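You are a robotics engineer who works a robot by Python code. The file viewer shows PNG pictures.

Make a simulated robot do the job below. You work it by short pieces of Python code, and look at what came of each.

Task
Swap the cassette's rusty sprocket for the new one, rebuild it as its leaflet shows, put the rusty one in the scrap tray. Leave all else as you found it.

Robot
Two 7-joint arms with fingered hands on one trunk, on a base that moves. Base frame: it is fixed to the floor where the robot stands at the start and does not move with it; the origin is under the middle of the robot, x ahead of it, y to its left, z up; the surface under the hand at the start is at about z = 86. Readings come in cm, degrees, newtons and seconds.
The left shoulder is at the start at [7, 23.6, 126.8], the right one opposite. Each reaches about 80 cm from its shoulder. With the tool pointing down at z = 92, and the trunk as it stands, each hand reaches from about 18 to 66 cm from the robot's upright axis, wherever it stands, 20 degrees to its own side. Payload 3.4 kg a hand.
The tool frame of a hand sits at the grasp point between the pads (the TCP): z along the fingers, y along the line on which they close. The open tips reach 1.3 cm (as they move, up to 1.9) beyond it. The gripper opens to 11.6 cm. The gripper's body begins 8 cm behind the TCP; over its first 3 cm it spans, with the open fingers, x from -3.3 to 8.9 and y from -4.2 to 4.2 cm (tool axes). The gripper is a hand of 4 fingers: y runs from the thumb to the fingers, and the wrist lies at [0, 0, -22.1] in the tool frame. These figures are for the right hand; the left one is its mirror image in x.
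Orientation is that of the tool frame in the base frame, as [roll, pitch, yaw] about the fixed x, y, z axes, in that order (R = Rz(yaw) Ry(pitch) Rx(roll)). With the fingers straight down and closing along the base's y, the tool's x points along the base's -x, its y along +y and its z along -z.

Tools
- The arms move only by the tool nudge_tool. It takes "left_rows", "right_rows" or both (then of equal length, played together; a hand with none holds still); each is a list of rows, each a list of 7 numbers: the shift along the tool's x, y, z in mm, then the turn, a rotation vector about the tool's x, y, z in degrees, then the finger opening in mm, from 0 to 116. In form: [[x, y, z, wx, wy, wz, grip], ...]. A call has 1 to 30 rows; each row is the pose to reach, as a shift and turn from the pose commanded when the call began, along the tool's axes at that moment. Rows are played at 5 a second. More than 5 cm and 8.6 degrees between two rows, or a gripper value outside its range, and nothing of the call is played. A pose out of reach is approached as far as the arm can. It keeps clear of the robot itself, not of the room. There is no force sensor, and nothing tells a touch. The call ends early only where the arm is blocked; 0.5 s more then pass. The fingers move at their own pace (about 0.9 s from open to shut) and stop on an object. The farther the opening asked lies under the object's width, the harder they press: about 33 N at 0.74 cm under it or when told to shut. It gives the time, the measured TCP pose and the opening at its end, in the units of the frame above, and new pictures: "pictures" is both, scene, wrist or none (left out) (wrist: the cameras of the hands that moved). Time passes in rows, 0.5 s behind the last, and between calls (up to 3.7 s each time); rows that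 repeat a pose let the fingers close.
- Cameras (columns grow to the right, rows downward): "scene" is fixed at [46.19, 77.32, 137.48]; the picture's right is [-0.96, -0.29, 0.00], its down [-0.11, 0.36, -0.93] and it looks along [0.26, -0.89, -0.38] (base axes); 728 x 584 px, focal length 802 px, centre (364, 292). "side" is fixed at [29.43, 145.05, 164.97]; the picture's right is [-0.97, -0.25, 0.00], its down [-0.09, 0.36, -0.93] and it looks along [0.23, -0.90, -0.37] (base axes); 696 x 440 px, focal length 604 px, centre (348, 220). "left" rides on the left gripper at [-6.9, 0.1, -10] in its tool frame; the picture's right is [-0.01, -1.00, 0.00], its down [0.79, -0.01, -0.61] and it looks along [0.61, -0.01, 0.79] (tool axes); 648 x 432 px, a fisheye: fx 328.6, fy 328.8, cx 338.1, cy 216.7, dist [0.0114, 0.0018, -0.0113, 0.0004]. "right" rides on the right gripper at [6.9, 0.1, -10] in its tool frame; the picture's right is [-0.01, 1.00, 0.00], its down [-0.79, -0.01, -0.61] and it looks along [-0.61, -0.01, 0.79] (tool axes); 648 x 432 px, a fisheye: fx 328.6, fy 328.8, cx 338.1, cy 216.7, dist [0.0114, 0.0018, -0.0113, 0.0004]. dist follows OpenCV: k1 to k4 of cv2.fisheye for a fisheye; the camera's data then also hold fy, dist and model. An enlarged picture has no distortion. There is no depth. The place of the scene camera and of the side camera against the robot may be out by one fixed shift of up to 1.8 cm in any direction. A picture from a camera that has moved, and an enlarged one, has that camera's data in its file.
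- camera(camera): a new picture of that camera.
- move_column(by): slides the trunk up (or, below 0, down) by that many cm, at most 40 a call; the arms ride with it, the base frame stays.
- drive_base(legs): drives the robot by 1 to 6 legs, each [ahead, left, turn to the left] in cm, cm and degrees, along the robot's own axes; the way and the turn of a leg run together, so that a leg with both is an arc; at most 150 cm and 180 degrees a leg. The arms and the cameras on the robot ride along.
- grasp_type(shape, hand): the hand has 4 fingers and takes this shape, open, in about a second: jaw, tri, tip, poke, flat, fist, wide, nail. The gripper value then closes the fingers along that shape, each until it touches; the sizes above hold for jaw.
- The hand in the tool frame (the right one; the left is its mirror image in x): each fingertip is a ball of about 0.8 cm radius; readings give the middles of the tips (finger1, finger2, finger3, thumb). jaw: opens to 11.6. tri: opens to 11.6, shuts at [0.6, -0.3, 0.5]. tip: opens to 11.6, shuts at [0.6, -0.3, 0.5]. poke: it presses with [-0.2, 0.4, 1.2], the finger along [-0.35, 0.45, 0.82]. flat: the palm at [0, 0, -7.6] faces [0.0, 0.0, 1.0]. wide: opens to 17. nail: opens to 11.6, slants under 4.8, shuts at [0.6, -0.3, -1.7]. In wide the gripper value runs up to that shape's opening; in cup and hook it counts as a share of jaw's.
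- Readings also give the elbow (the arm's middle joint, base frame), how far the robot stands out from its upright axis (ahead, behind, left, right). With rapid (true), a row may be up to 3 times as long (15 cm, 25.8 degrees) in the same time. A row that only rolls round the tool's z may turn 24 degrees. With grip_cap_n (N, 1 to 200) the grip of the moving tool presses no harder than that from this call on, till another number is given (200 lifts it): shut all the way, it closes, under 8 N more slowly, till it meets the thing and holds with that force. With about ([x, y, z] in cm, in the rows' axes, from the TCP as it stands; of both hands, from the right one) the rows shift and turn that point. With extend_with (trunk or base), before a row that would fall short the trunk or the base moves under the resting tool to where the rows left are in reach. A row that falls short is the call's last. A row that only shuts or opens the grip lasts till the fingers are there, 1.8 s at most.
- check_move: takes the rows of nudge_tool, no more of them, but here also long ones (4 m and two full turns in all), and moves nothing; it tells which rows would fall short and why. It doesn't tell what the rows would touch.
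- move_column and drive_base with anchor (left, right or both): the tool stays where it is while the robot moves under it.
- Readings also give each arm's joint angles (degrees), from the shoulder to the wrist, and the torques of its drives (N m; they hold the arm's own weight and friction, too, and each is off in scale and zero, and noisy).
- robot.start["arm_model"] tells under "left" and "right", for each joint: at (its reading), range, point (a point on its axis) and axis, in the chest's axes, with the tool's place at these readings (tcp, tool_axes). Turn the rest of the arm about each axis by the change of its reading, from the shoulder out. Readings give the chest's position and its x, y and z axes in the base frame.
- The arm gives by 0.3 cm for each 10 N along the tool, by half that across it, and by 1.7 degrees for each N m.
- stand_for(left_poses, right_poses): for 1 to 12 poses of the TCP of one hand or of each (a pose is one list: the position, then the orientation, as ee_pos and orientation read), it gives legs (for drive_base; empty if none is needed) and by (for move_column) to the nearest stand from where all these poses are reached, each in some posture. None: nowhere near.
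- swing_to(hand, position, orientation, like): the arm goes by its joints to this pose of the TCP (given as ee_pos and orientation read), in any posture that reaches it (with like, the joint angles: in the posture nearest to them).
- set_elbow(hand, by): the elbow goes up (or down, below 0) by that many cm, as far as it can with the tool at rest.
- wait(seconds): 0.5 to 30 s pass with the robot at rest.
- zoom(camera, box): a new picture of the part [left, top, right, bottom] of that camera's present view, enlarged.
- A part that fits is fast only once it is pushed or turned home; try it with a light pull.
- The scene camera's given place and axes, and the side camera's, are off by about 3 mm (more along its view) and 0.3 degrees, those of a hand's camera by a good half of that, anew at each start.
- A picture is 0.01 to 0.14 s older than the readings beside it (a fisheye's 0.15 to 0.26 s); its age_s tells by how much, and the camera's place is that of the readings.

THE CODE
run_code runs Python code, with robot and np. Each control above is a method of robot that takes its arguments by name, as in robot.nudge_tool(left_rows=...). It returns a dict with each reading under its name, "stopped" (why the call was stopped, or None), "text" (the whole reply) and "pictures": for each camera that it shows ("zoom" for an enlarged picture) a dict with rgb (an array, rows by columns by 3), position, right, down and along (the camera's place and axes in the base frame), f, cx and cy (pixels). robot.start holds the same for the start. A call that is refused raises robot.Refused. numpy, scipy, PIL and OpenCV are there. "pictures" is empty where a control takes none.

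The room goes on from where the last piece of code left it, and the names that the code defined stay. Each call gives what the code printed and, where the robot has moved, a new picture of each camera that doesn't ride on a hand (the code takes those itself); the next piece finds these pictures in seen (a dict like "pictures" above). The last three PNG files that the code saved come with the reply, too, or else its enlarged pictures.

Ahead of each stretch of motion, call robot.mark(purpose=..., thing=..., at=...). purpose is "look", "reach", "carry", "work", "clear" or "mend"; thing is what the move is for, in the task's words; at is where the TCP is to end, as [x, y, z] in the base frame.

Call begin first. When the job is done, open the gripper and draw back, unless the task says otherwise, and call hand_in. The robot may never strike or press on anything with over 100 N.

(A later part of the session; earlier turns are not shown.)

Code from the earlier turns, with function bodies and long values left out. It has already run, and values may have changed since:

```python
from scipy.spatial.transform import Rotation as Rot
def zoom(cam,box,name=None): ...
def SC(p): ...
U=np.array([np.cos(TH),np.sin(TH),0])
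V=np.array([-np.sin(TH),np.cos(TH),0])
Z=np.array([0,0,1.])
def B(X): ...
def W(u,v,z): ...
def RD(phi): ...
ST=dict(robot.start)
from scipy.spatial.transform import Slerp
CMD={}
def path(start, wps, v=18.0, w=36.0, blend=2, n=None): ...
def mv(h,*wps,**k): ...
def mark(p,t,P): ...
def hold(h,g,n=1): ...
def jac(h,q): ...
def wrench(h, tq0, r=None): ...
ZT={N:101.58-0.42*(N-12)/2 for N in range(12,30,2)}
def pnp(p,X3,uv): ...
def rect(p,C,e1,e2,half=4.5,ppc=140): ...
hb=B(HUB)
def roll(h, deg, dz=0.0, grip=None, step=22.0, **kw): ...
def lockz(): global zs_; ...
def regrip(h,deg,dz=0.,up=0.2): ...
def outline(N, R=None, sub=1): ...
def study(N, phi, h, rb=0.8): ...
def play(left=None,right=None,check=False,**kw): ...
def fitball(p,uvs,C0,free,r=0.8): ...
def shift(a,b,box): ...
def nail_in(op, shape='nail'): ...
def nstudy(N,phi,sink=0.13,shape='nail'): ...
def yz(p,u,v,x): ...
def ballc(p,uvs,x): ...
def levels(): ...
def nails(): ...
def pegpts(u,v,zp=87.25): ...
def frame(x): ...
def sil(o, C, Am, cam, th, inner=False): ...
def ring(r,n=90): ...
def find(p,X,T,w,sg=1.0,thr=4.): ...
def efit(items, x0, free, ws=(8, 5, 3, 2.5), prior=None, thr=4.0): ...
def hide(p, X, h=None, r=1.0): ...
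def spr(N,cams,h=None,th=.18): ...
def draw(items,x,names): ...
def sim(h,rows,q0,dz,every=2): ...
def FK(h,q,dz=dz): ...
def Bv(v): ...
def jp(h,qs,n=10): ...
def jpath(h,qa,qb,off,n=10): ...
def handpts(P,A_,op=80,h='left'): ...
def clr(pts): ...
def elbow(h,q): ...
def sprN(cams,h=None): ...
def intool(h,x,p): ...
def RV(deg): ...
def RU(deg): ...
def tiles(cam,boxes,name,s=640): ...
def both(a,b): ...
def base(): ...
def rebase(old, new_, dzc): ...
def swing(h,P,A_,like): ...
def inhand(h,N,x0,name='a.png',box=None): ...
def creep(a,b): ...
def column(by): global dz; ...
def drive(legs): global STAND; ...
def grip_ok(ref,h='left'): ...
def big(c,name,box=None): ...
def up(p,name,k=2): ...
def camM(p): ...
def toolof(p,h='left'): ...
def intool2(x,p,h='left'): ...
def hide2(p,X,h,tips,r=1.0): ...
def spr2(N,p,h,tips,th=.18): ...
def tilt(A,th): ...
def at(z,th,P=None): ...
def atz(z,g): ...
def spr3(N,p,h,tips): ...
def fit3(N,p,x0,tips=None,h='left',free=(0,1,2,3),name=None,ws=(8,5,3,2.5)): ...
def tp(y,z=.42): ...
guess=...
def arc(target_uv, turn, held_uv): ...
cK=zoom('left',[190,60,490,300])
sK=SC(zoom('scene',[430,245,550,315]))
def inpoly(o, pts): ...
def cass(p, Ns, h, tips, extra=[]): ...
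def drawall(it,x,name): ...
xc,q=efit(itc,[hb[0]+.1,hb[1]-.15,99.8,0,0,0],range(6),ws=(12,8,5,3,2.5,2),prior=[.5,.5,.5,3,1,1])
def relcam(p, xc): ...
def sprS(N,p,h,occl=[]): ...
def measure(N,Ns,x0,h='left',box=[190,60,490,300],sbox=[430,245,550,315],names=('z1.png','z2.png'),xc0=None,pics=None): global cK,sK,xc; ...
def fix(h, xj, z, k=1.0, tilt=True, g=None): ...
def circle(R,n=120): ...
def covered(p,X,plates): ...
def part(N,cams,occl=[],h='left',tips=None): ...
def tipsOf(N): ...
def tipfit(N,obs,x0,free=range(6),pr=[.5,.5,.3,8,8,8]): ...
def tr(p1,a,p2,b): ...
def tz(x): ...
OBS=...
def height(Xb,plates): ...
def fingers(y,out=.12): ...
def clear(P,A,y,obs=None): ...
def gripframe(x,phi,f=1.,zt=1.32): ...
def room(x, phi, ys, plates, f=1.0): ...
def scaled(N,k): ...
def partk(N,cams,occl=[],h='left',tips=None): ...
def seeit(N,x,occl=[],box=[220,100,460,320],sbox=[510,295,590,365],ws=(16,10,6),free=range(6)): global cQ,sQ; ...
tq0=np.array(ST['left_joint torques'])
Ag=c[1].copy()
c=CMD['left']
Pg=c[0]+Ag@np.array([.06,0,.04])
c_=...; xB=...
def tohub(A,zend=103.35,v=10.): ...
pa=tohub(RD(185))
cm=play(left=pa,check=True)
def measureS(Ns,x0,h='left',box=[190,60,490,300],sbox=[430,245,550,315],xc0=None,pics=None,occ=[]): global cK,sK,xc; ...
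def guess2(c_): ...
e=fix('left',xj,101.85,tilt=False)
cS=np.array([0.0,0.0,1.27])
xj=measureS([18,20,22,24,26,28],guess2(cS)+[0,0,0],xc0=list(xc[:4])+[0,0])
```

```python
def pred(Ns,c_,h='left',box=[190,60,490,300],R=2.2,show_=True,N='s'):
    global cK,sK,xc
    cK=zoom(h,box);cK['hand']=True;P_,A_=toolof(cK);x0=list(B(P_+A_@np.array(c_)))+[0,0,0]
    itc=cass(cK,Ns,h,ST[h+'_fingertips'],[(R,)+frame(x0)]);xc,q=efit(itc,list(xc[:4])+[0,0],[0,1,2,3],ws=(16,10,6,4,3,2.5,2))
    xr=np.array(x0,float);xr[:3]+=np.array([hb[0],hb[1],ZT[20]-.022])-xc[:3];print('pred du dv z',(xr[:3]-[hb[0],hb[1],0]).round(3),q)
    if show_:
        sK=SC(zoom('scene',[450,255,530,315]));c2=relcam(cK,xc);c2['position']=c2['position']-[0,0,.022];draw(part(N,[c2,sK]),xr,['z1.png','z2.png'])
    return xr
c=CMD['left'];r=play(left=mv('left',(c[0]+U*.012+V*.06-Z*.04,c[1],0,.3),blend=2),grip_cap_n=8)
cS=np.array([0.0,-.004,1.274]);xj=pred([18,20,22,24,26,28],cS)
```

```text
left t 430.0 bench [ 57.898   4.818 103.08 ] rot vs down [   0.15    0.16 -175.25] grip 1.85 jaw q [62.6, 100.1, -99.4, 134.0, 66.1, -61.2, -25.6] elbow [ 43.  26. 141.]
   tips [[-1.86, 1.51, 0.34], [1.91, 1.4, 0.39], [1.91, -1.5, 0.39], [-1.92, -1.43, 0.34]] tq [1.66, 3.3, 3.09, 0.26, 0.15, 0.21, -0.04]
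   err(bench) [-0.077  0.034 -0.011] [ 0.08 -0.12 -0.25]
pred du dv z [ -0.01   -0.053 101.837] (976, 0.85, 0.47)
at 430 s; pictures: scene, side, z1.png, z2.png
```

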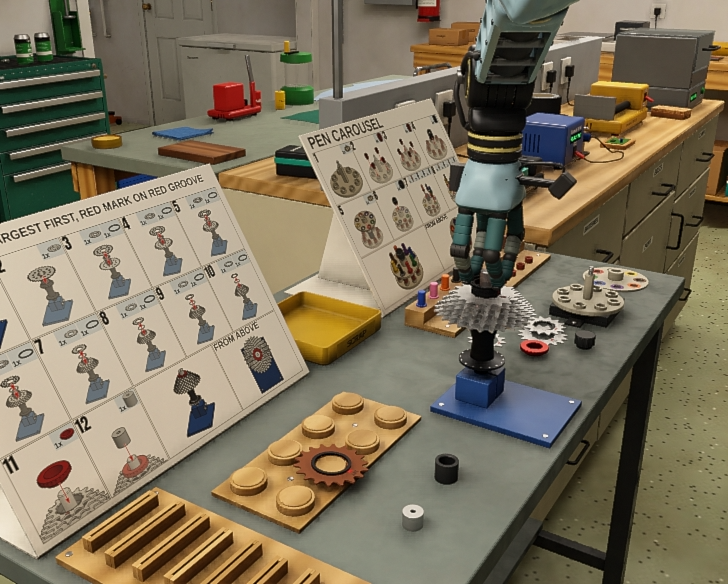

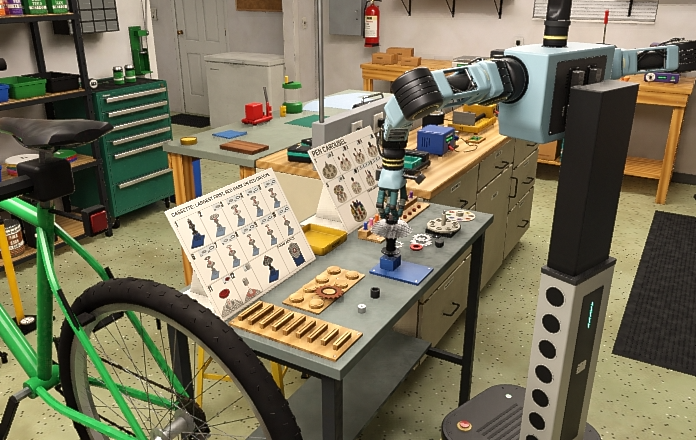

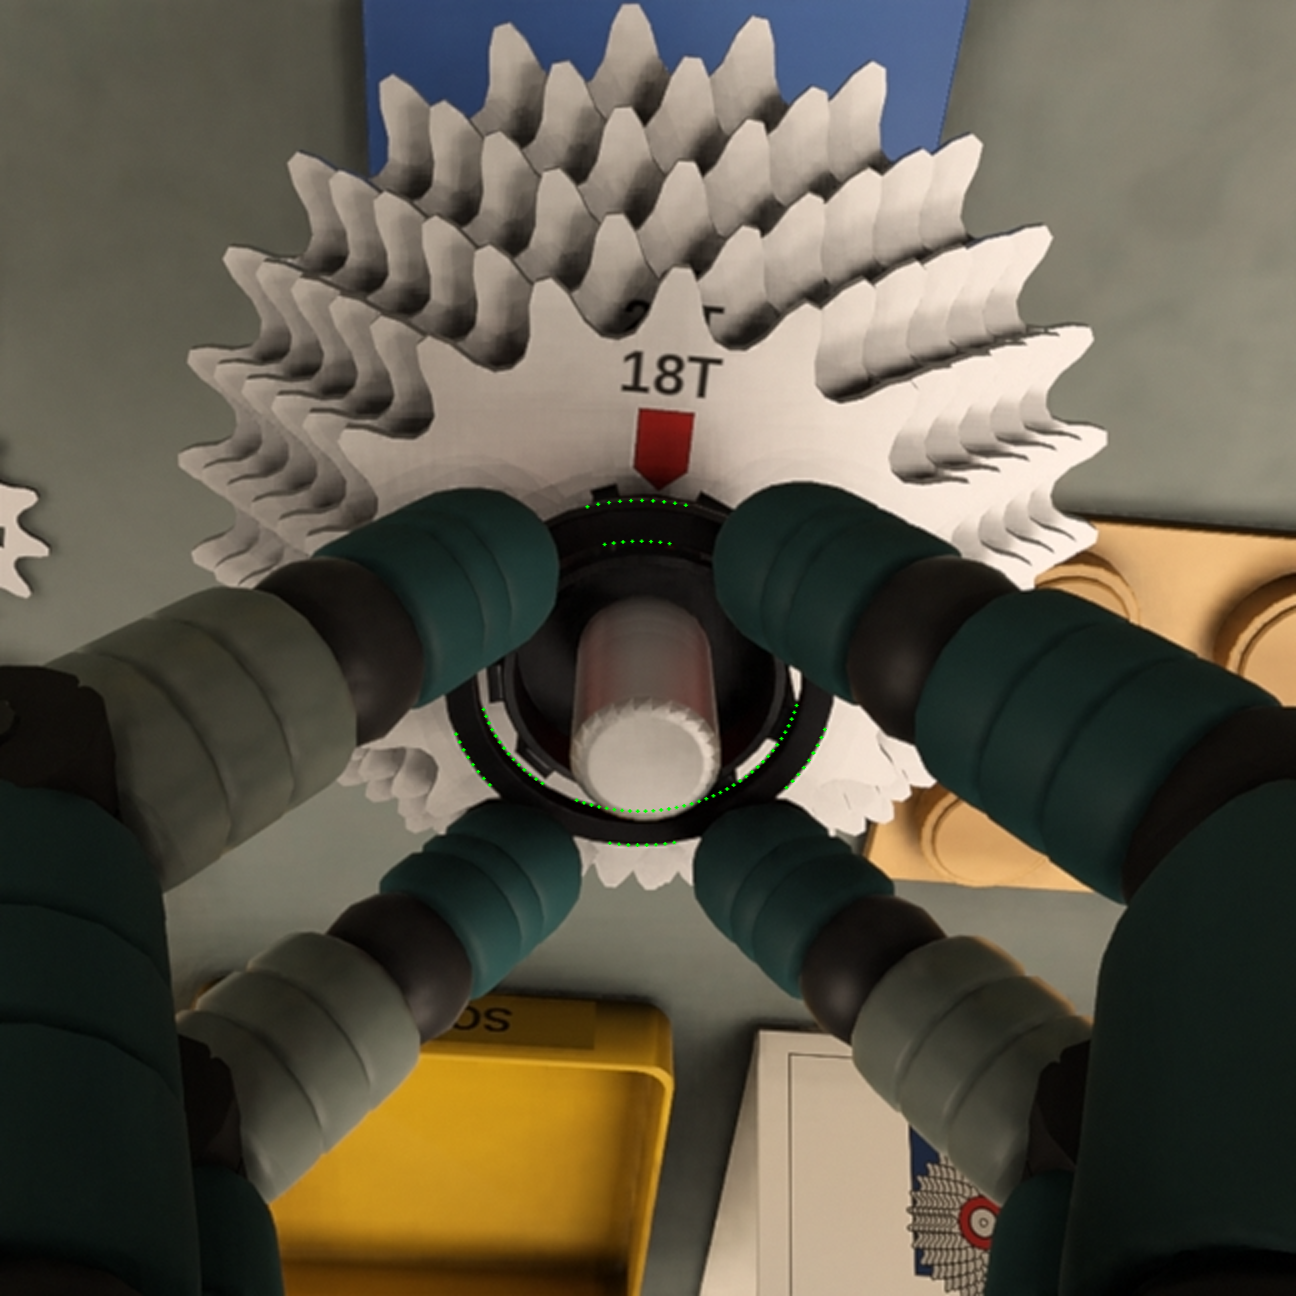

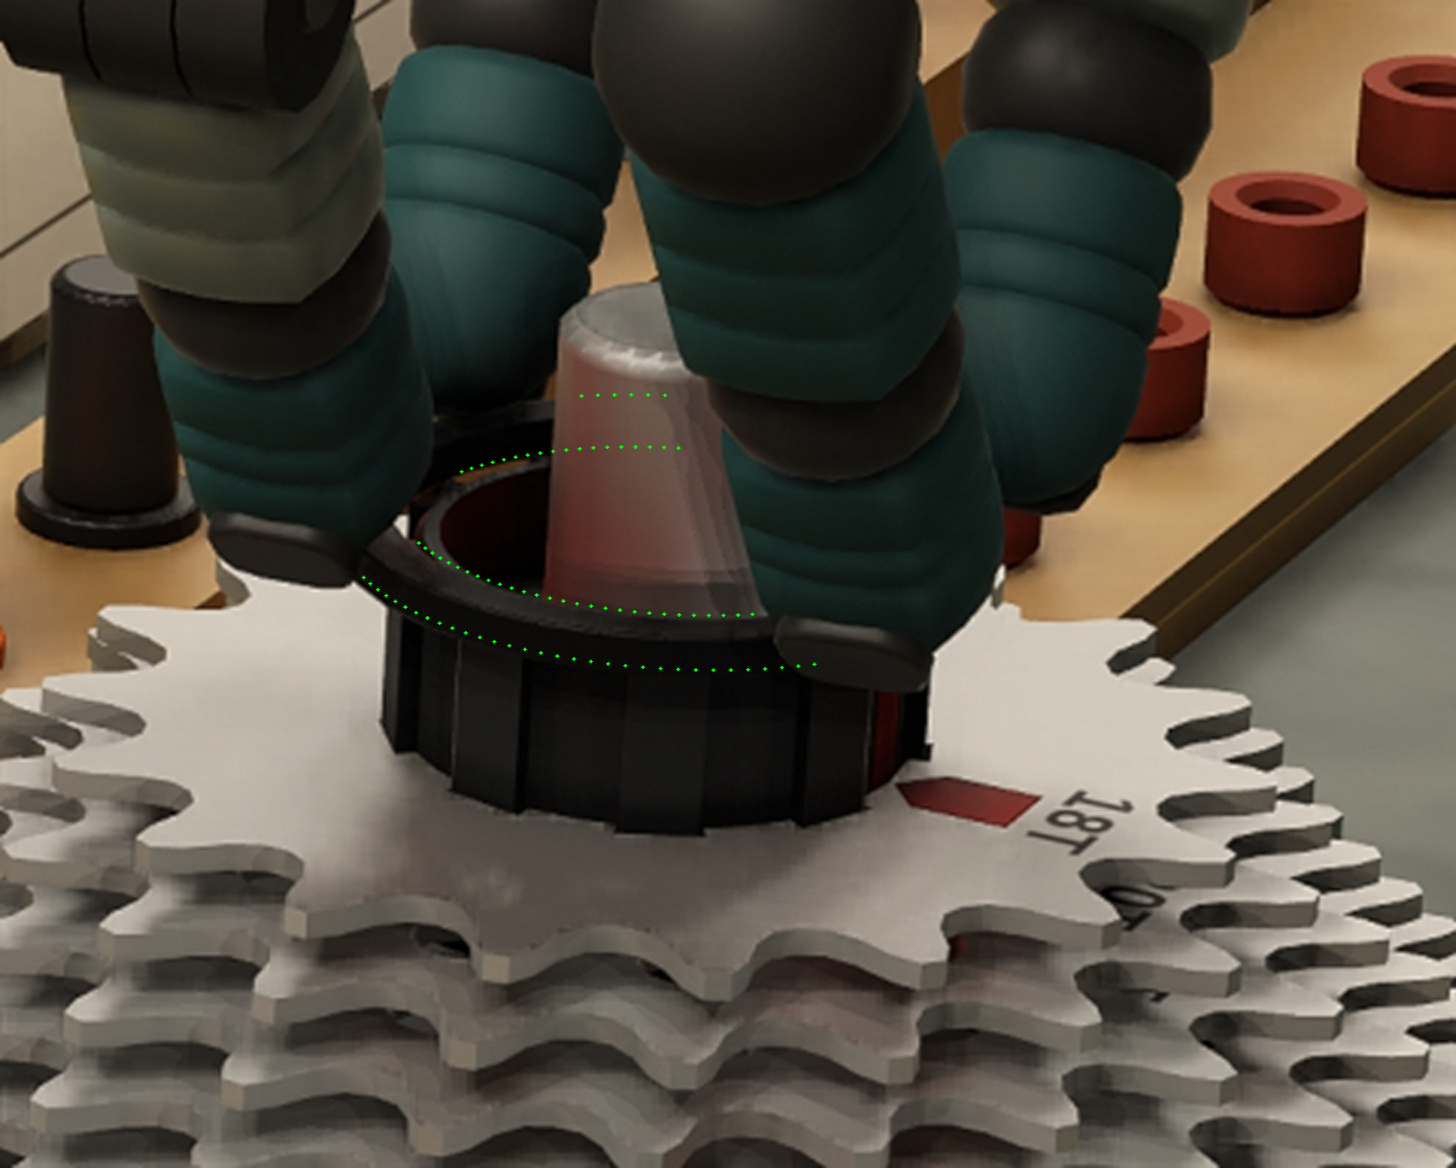

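```python
tq0=np.array(ST['left_joint torques'])
c=CMD['left'];P1=c[0]+U*.005+V*.055
r=play(left=[[P1,c[1],0]]+path([P1,c[1],0],[(P1-Z*.5,c[1],0,.6)],blend=2),grip_cap_n=8);print(wrench('left',tq0))
xj=pred([18,20,22,24,26,28],cS)
```

```text
left t 431.6 bench [ 58.01    4.714 102.61 ] rot vs down [   0.     -0.   -175.25] grip 1.84 jaw q [62.1, 99.4, -99.9, 133.3, 65.5, -60.4, -25.4] elbow [ 43.  26. 141.]
   tips [[-1.86, 1.51, 0.34], [1.91, 1.4, 0.39], [1.91, -1.5, 0.39], [-1.92, -1.43, 0.34]] tq [2.2, 3.97, 3.69, 0.0, -0.16, 0.25, 0.03]
   err(bench) [ 0.03  -0.124  0.019] [-0.    0.   -0.25]
[ 0.57  1.1   1.42  0.01 -0.11  0.06]
pred du dv z [  0.004  -0.04  101.358] (943, 0.84, 0.48)
at 432 s; pictures: scene, side, z1.png, z2.png
```

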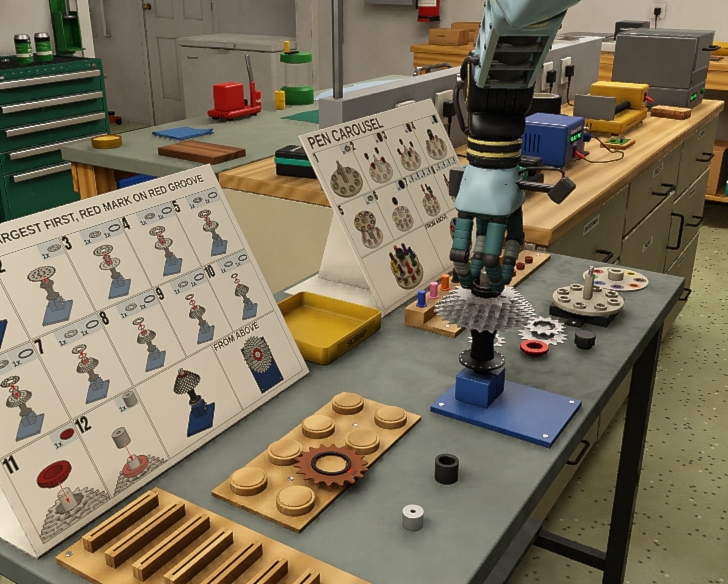

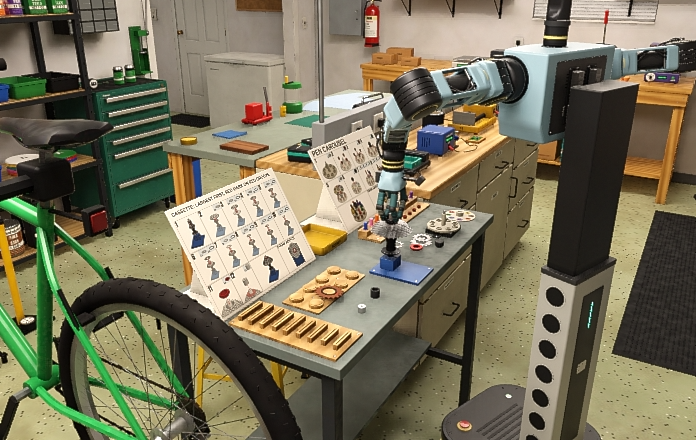

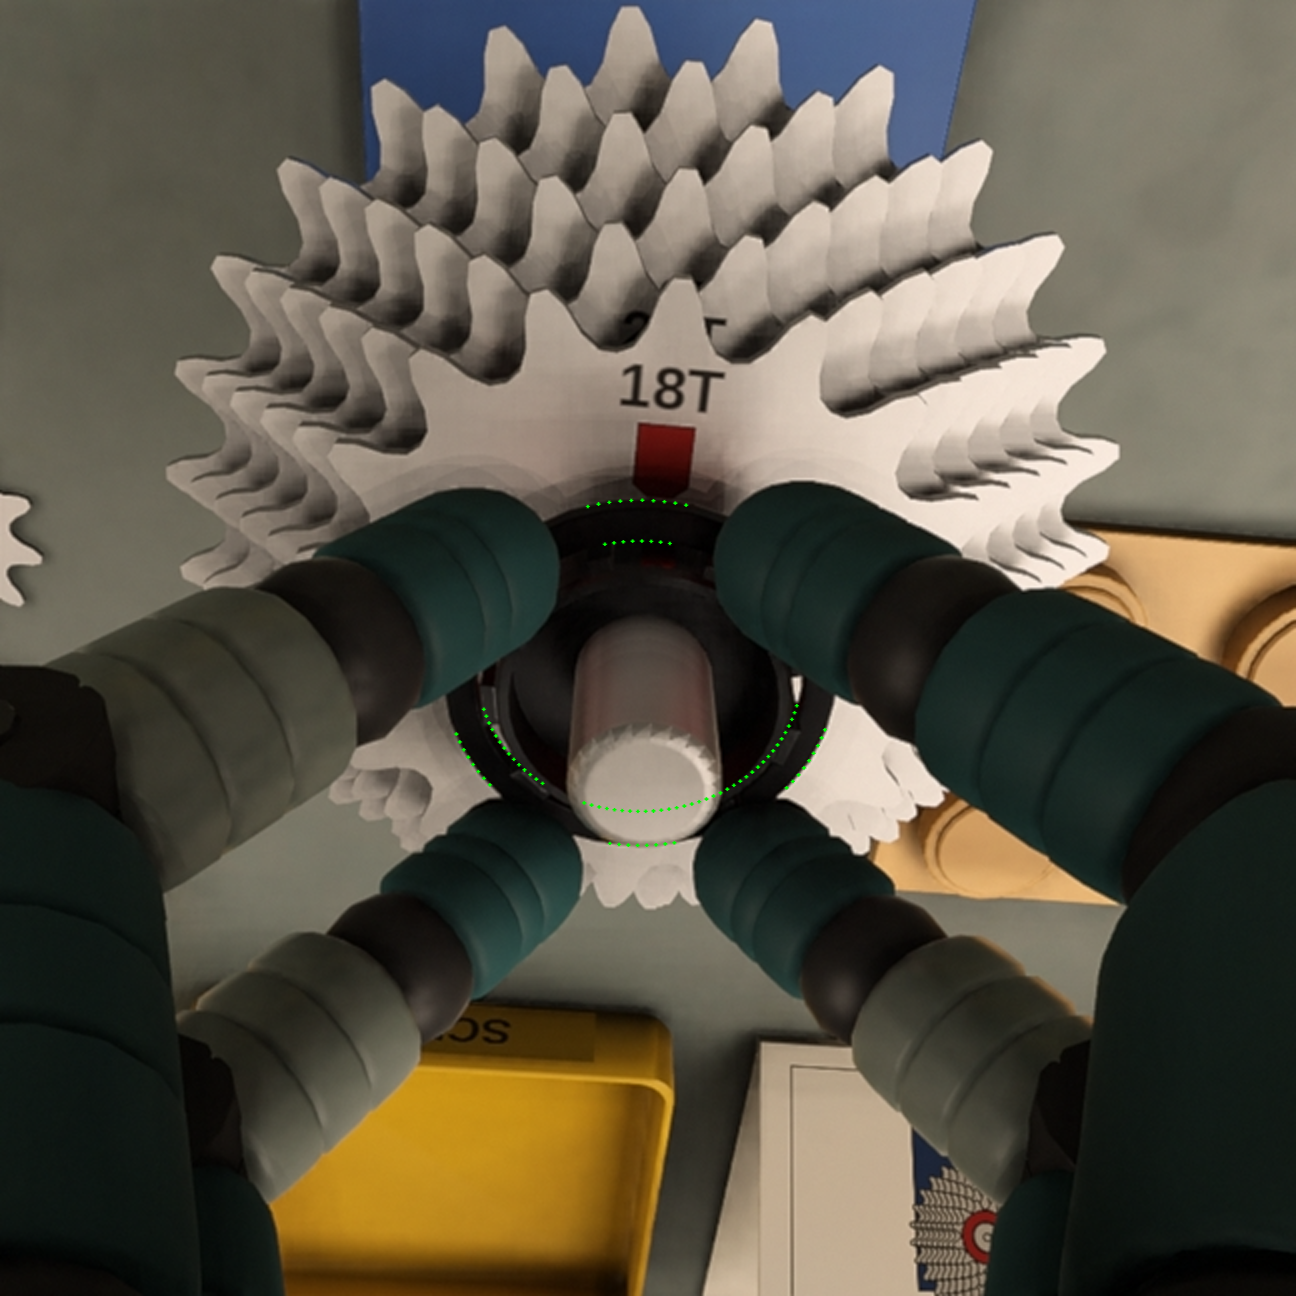

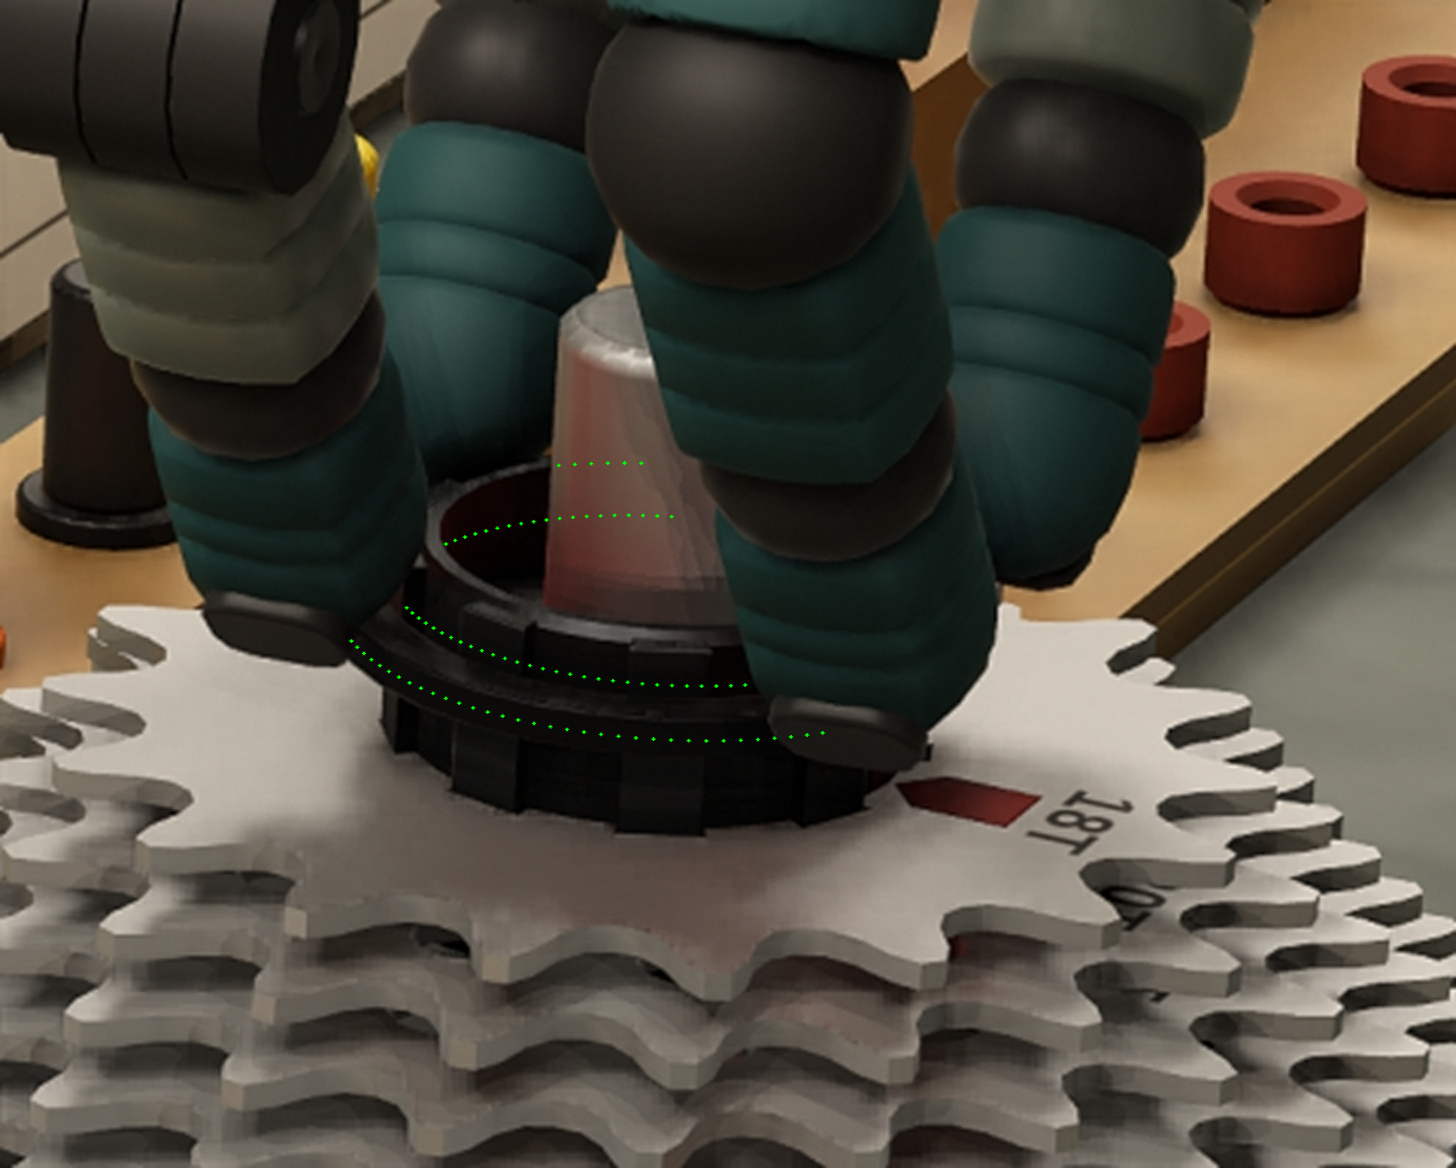

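```python
OBS['tab']=(55.4,-24.0,1.3,86.2)
X14=np.array([58.85,-19.85,86.35,-7.3,0,0]);X16=np.array([58.05,-17.47,85.93,-26,0,0])
for phi in range(120,251,10):
    P,A=gripframe(X14,phi,zt=1.2);P2,A2=gripframe(X16,phi,zt=1.36)
    print(phi,'14:',{k:v for k,v in clear(P,A,2.95).items() if v<3},' 16:',{k:v for k,v in clear(P2,A2,3.3).items() if v<3})
```

```text
120 14: {'knob': 1.63, 'caro': -0.47, 'tab': 0.09}  16: {'lock': 0.76, 'knob': -0.36, 'caro': 1.53, 'tab': 1.21}
130 14: {'lock': 2.55, 'knob': 2.18, 'caro': -0.65, 'tab': 0.41}  16: {'lock': 0.13, 'knob': -0.02, 'caro': 1.09, 'tab': 0.99}
140 14: {'lock': 2.12, 'knob': 2.76, 'caro': -0.66, 'tab': 0.97}  16: {'lock': -0.42, 'knob': 0.57, 'caro': 0.84, 'tab': 1.09}
150 14: {'lock': 1.81, 'caro': -0.54, 'tab': 0.43}  16: {'lock': -0.71, 'knob': 1.23, 'caro': 0.8, 'tab': 1.48}
160 14: {'lock': 1.67, 'caro': -0.19, 'tab': 0.1}  16: {'lock': -0.71, 'knob': 1.86, 'caro': 0.96, 'tab': 1.81}
170 14: {'lock': 1.7, 'caro': -0.41, 'tab': 0.06}  16: {'lock': -0.71, 'knob': 2.52, 'caro': 1.22, 'tab': 1.29}
180 14: {'lock': 1.91, 'knob': 2.78, 'caro': -0.63, 'tab': 0.17}  16: {'lock': -0.45, 'knob': 2.98, 'caro': 0.9, 'tab': 1.0}
190 14: {'lock': 2.29, 'knob': 2.2, 'caro': -0.67, 'tab': 0.53}  16: {'lock': 0.0, 'knob': 2.32, 'caro': 0.79, 'tab': 1.04}
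200 14: {'lock': 2.03, 'knob': 1.65, 'caro': -0.57, 'tab': 0.92}  16: {'lock': -0.45, 'knob': 1.66, 'caro': 0.88, 'tab': 1.39}
210 14: {'lock': 1.76, 'knob': 1.25, 'caro': -0.26, 'tab': 1.43}  16: {'lock': -0.71, 'knob': 1.02, 'caro': 1.18, 'tab': 1.78}
220 14: {'lock': 1.65, 'knob': 1.05, 'caro': 0.23, 'tab': 2.0}  16: {'lock': -0.71, 'knob': 0.37, 'caro': 1.67, 'tab': 2.29}
230 14: {'lock': 1.74, 'knob': 1.07, 'caro': 0.86, 'tab': 2.58}  16: {'lock': -0.7, 'knob': -0.16, 'caro': 2.31, 'tab': 2.89}
240 14: {'lock': 1.98, 'knob': 1.33, 'caro': 1.54, 'tab': 2.03}  16: {'lock': -0.32, 'knob': -0.4}
250 14: {'lock': 2.39, 'knob': 1.8, 'caro': 2.12, 'tab': 1.46}  16: {'lock': 0.26, 'knob': -0.32}
at 432 s; pictures: none, as the robot has not moved
```

```python
c=CMD['left'];P=c[0].copy();A=c[1].copy()
pa=[[P,A,19],[P+Z*.1,A,24]]
pa+=path(pa[-1],[(P+Z*3.2,A,30,9),(W(58,-7,104),RD(205),40),(W(58.8,-18.5,94),RD(240),43),(W(58.8,-19.85,90.5),RD(245),43,9),(W(58.8,-19.85,89.2),RD(245),43,4)],v=16,w=36,blend=2)
cm=play(left=pa,check=True);print(len(pa),cm)
if cm.startswith('every'):
    mark('reach','14T sprocket',W(58.8,-19.85,87.7))
    r=play(left=pa,grip_cap_n=8)
    sh=SC(zoom('scene',[440,255,540,325]));up(sh,'z3.png')
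    x14,c_=seeit(14,[58.85,-19.85,86.5,-7.3,0,0],sbox=[505,295,585,365],ws=(25,16,10,6))
```

```text
18 every row is in reach
left fingertips at the last pose, as now bent (base frame): [[51.2, -37.3, 88.8], [53.6, -34.4, 88.8], [51.4, -32.5, 88.8], [48.9, -35.4, 88.8]]
left t 435.9 bench [ 58.896 -19.92   89.15 ] rot vs down [  -0.13    0.2  -115.05] grip 4.17 jaw q [51.9, 37.8, -98.8, 97.7, 53.0, -64.9, 65.8] elbow [ 57.   7. 126.]
   tips [[-1.86, 2.85, 0.51], [1.92, 2.95, 0.5], [1.91, -2.88, 0.53], [-1.91, -2.85, 0.52]] tq [8.13, 1.11, 4.77, 1.34, 0.01, -0.05, 0.01]
   err(bench) [ 0.096 -0.07  -0.05 ] [ 0.13  0.15 -0.05]
[ 58.8  -19.62  86.36  -7.19  -0.28  -1.12] (187, 0.95, 0.47) tool [ 0.192 -0.167  2.739] yaw -107.8 normal [-0.002 -0.022]
at 436 s; pictures: scene, side, z3.png, z2.png, z1.png
```

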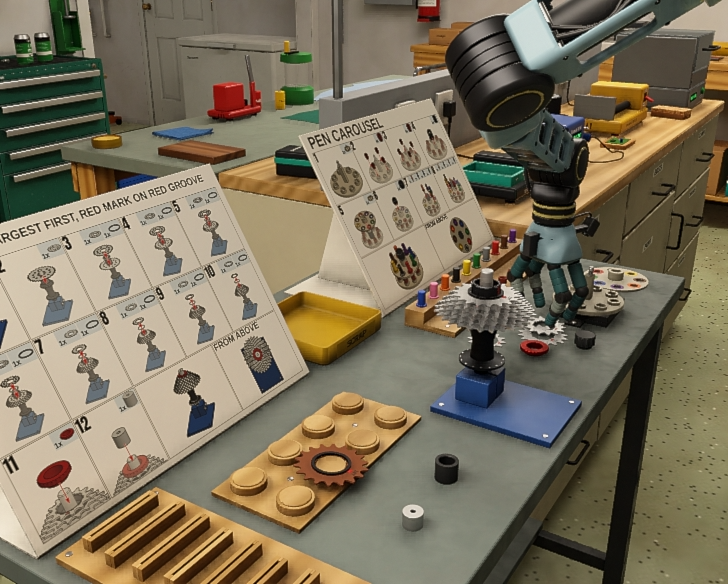

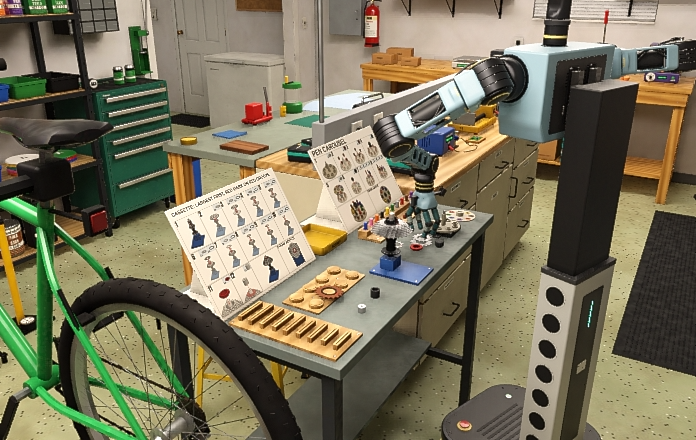

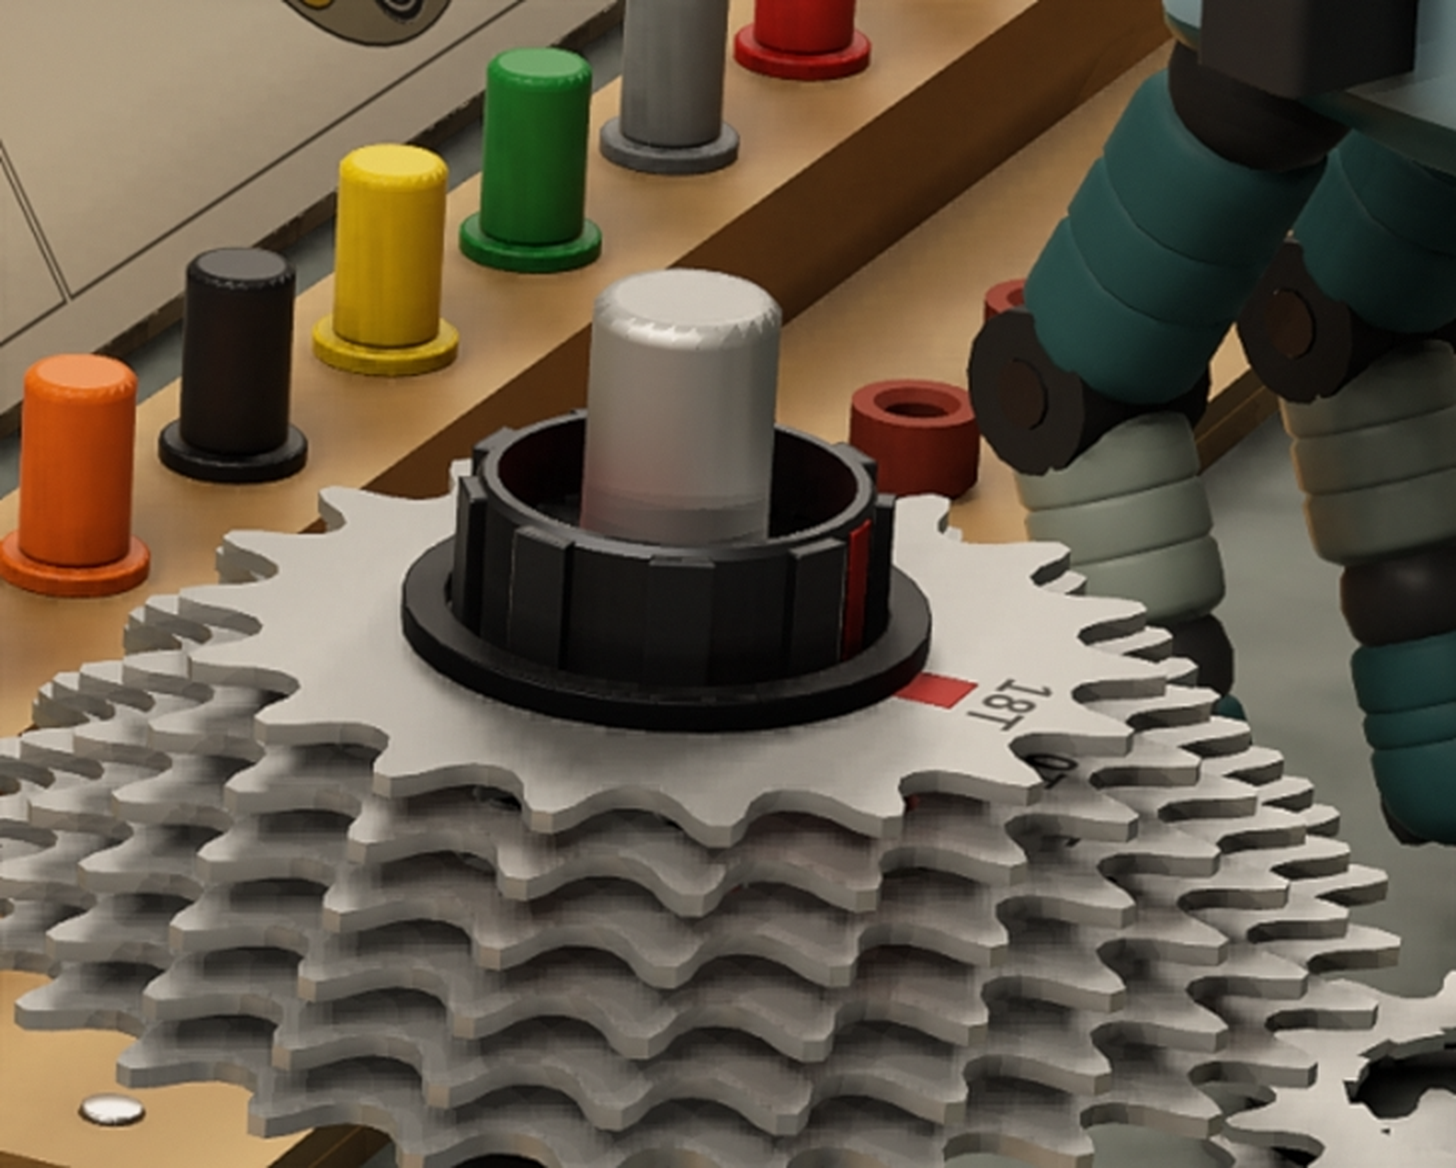

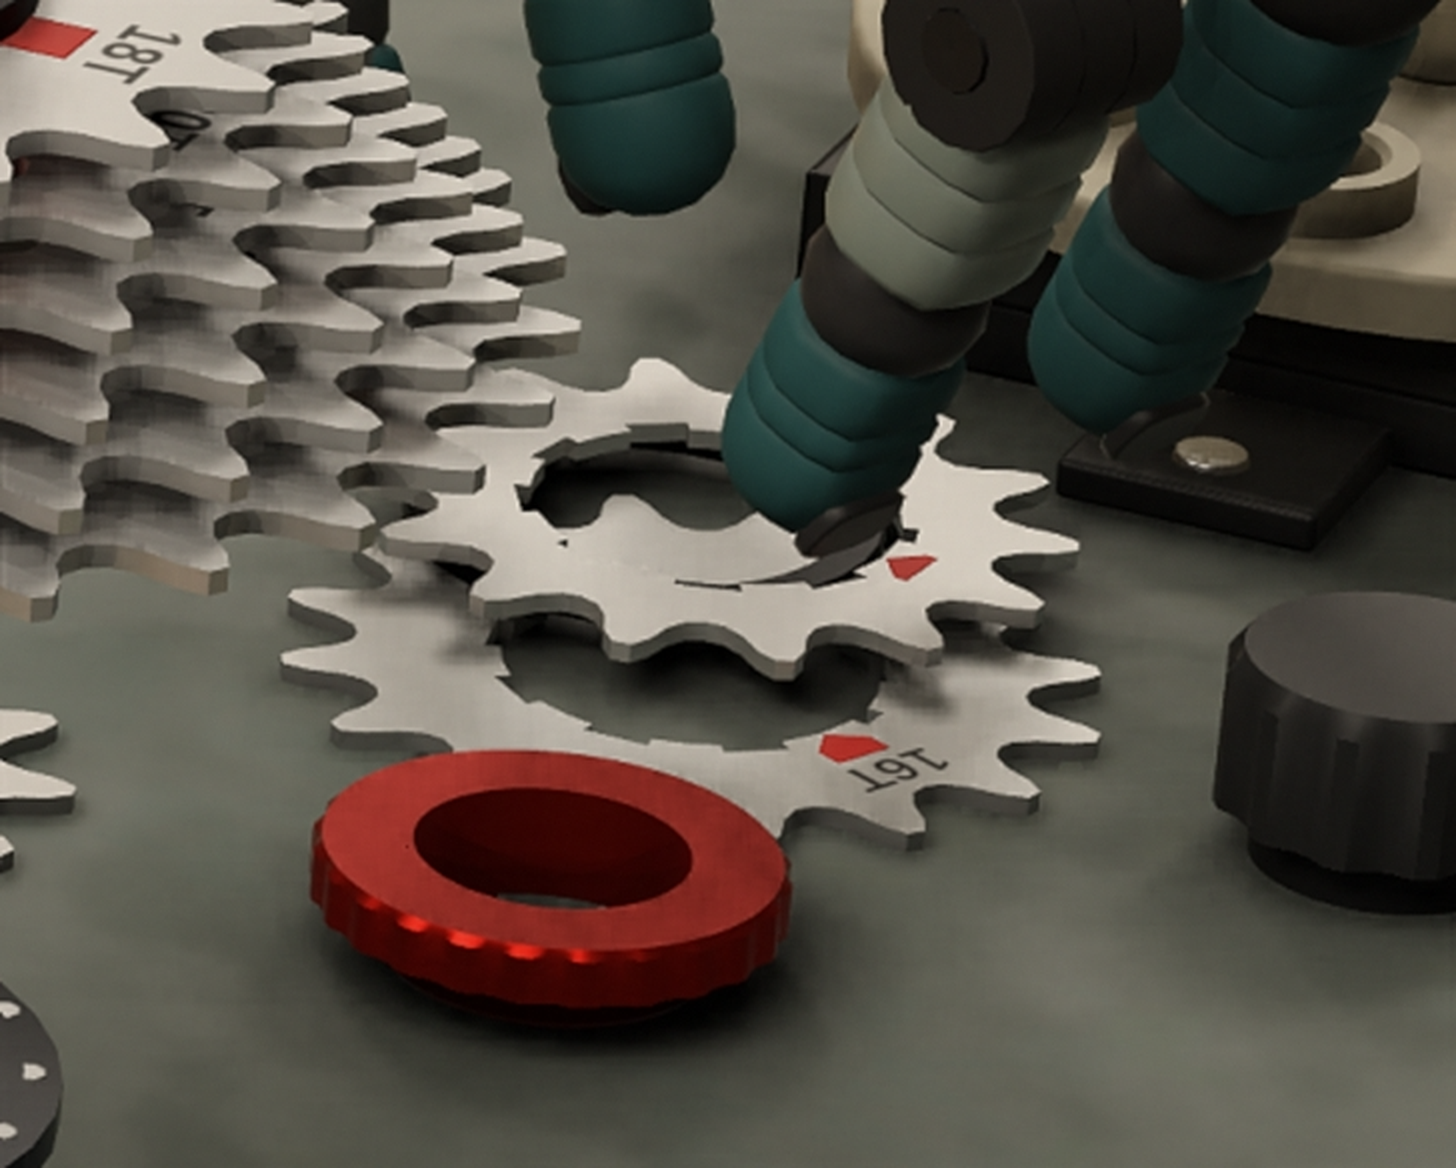

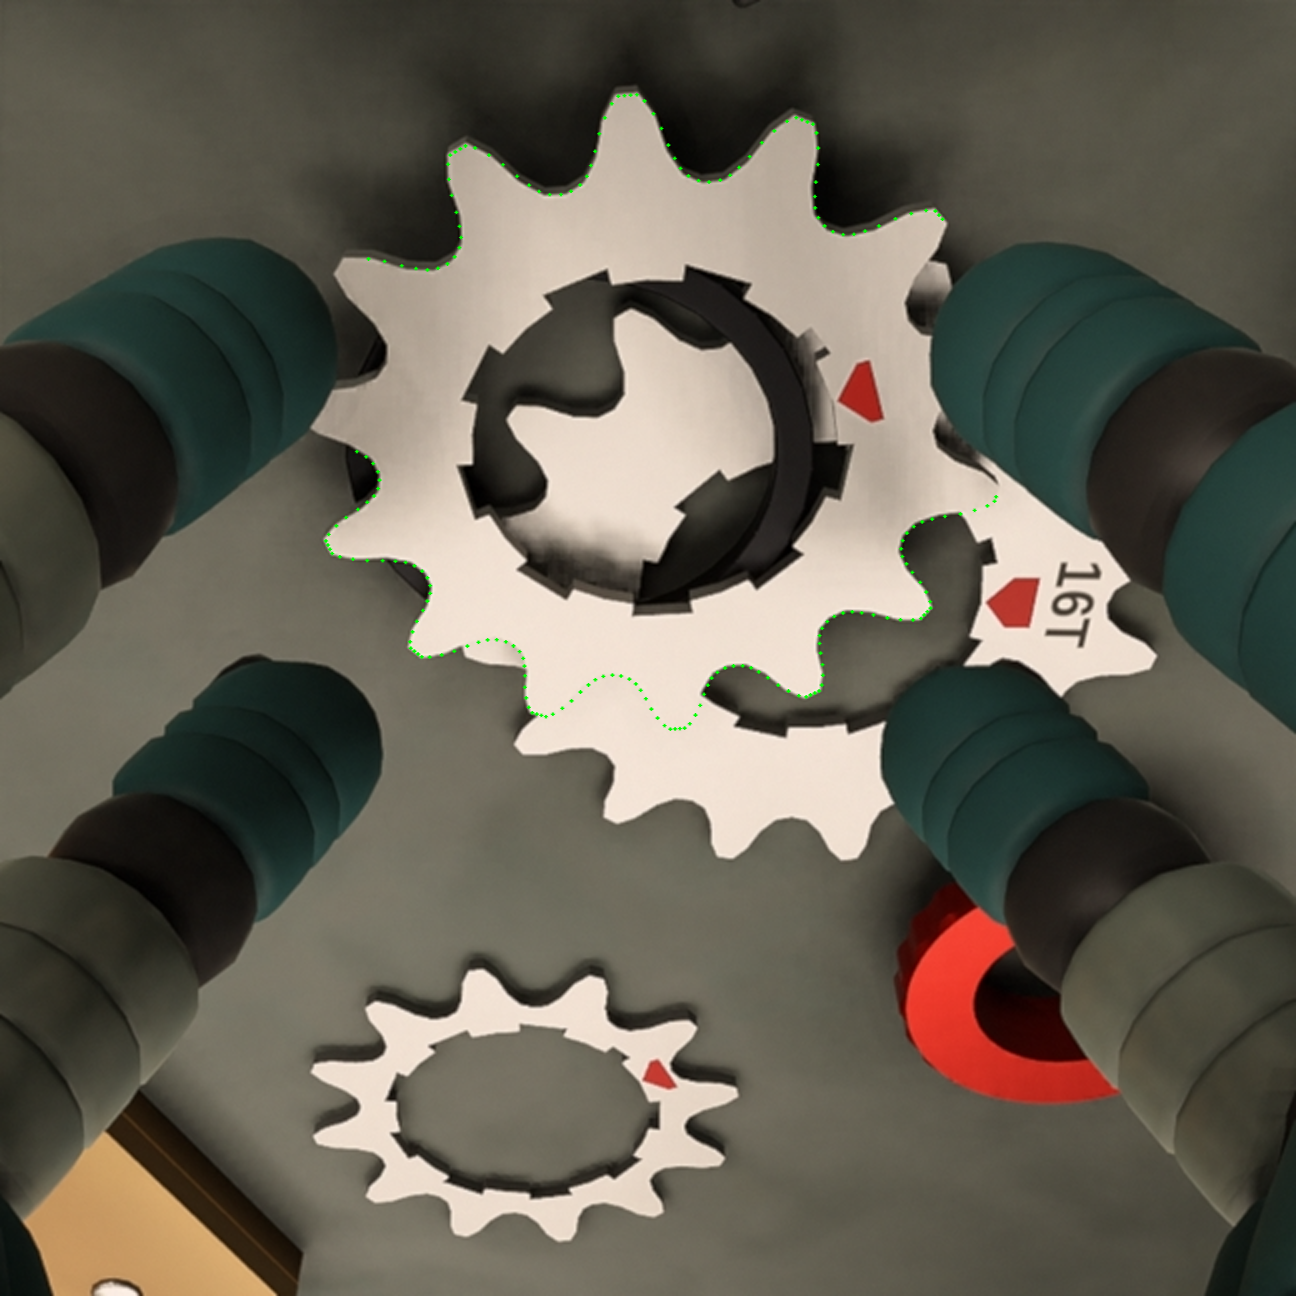

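```python
tq0=np.array(ST['left_joint torques'])
c=CMD['left'];Ag=c[1].copy();Pg=c[0]+Ag@(c_-np.array([.09,-.01,1.24]))
pa=mv('left',(Pg-Ag[:,2]*.8,Ag,43,2.5),(Pg,Ag,43,1.5),blend=2)
r=play(left=pa,grip_cap_n=8);print(wrench('left',tq0))
x14,c_=seeit(14,x14,sbox=None)
if abs(c_[0]-.09)<.1 and 1.15<c_[2]<1.33:
    r=play(left=[[Pg,Ag,g] for g in (39,35,31,0,0)],grip_cap_n=8);print(wrench('left',tq0))
    x14,c_=seeit(14,x14,sbox=[505,295,585,365])
```

```text
left t 438.2 bench [ 58.582 -19.8    87.63 ] rot vs down [  -0.13    0.2  -115.15] grip 4.2 jaw q [50.4, 36.8, -99.1, 95.1, 52.0, -63.1, 65.3] elbow [ 57.   6. 125.]
   tips [[-1.86, 2.85, 0.51], [1.92, 2.95, 0.5], [1.91, -2.88, 0.53], [-1.91, -2.85, 0.52]] tq [7.81, 2.66, 3.45, 1.18, -0.03, -0.28, 0.03]
   err(bench) [-0.119 -0.109 -0.071] [ 0.13  0.15 -0.15]
[-1.12  2.2  -0.94 -0.18 -0.16  0.01]
[ 58.71 -19.58  86.34  -7.1   -0.08  -0.67] (161, 0.92, 0.27) tool [ 0.12  -0.031  1.271] yaw -107.9 normal [-0.003 -0.014]
left t 439.4 bench [ 58.583 -19.727  87.82 ] rot vs down [  -0.03    0.26 -115.05] grip 3.72 jaw q [50.5, 36.9, -99.1, 95.3, 52.0, -63.2, 65.4] elbow [ 56.   7. 125.]
   tips [[-1.89, 2.47, 0.3], [1.89, 2.54, 0.46], [1.91, -2.51, 0.44], [-1.87, -2.52, 0.38]] tq [7.69, 1.7, 3.51, 0.59, -0.04, -0.04, -0.01]
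   err(bench) [-0.119 -0.036  0.119] [ 0.21  0.09 -0.05]
[ 0.33  0.57 -3.73 -0.07  0.01 -0.02]
[ 58.72 -19.6   86.34  -7.11  -0.14   0.06] (129, 0.89, 0.28) tool [0.092 0.028 1.323] yaw -107.8 normal [ 0.004 -0.002]
at 439 s; pictures: scene, side, z2.png, z1.png
```

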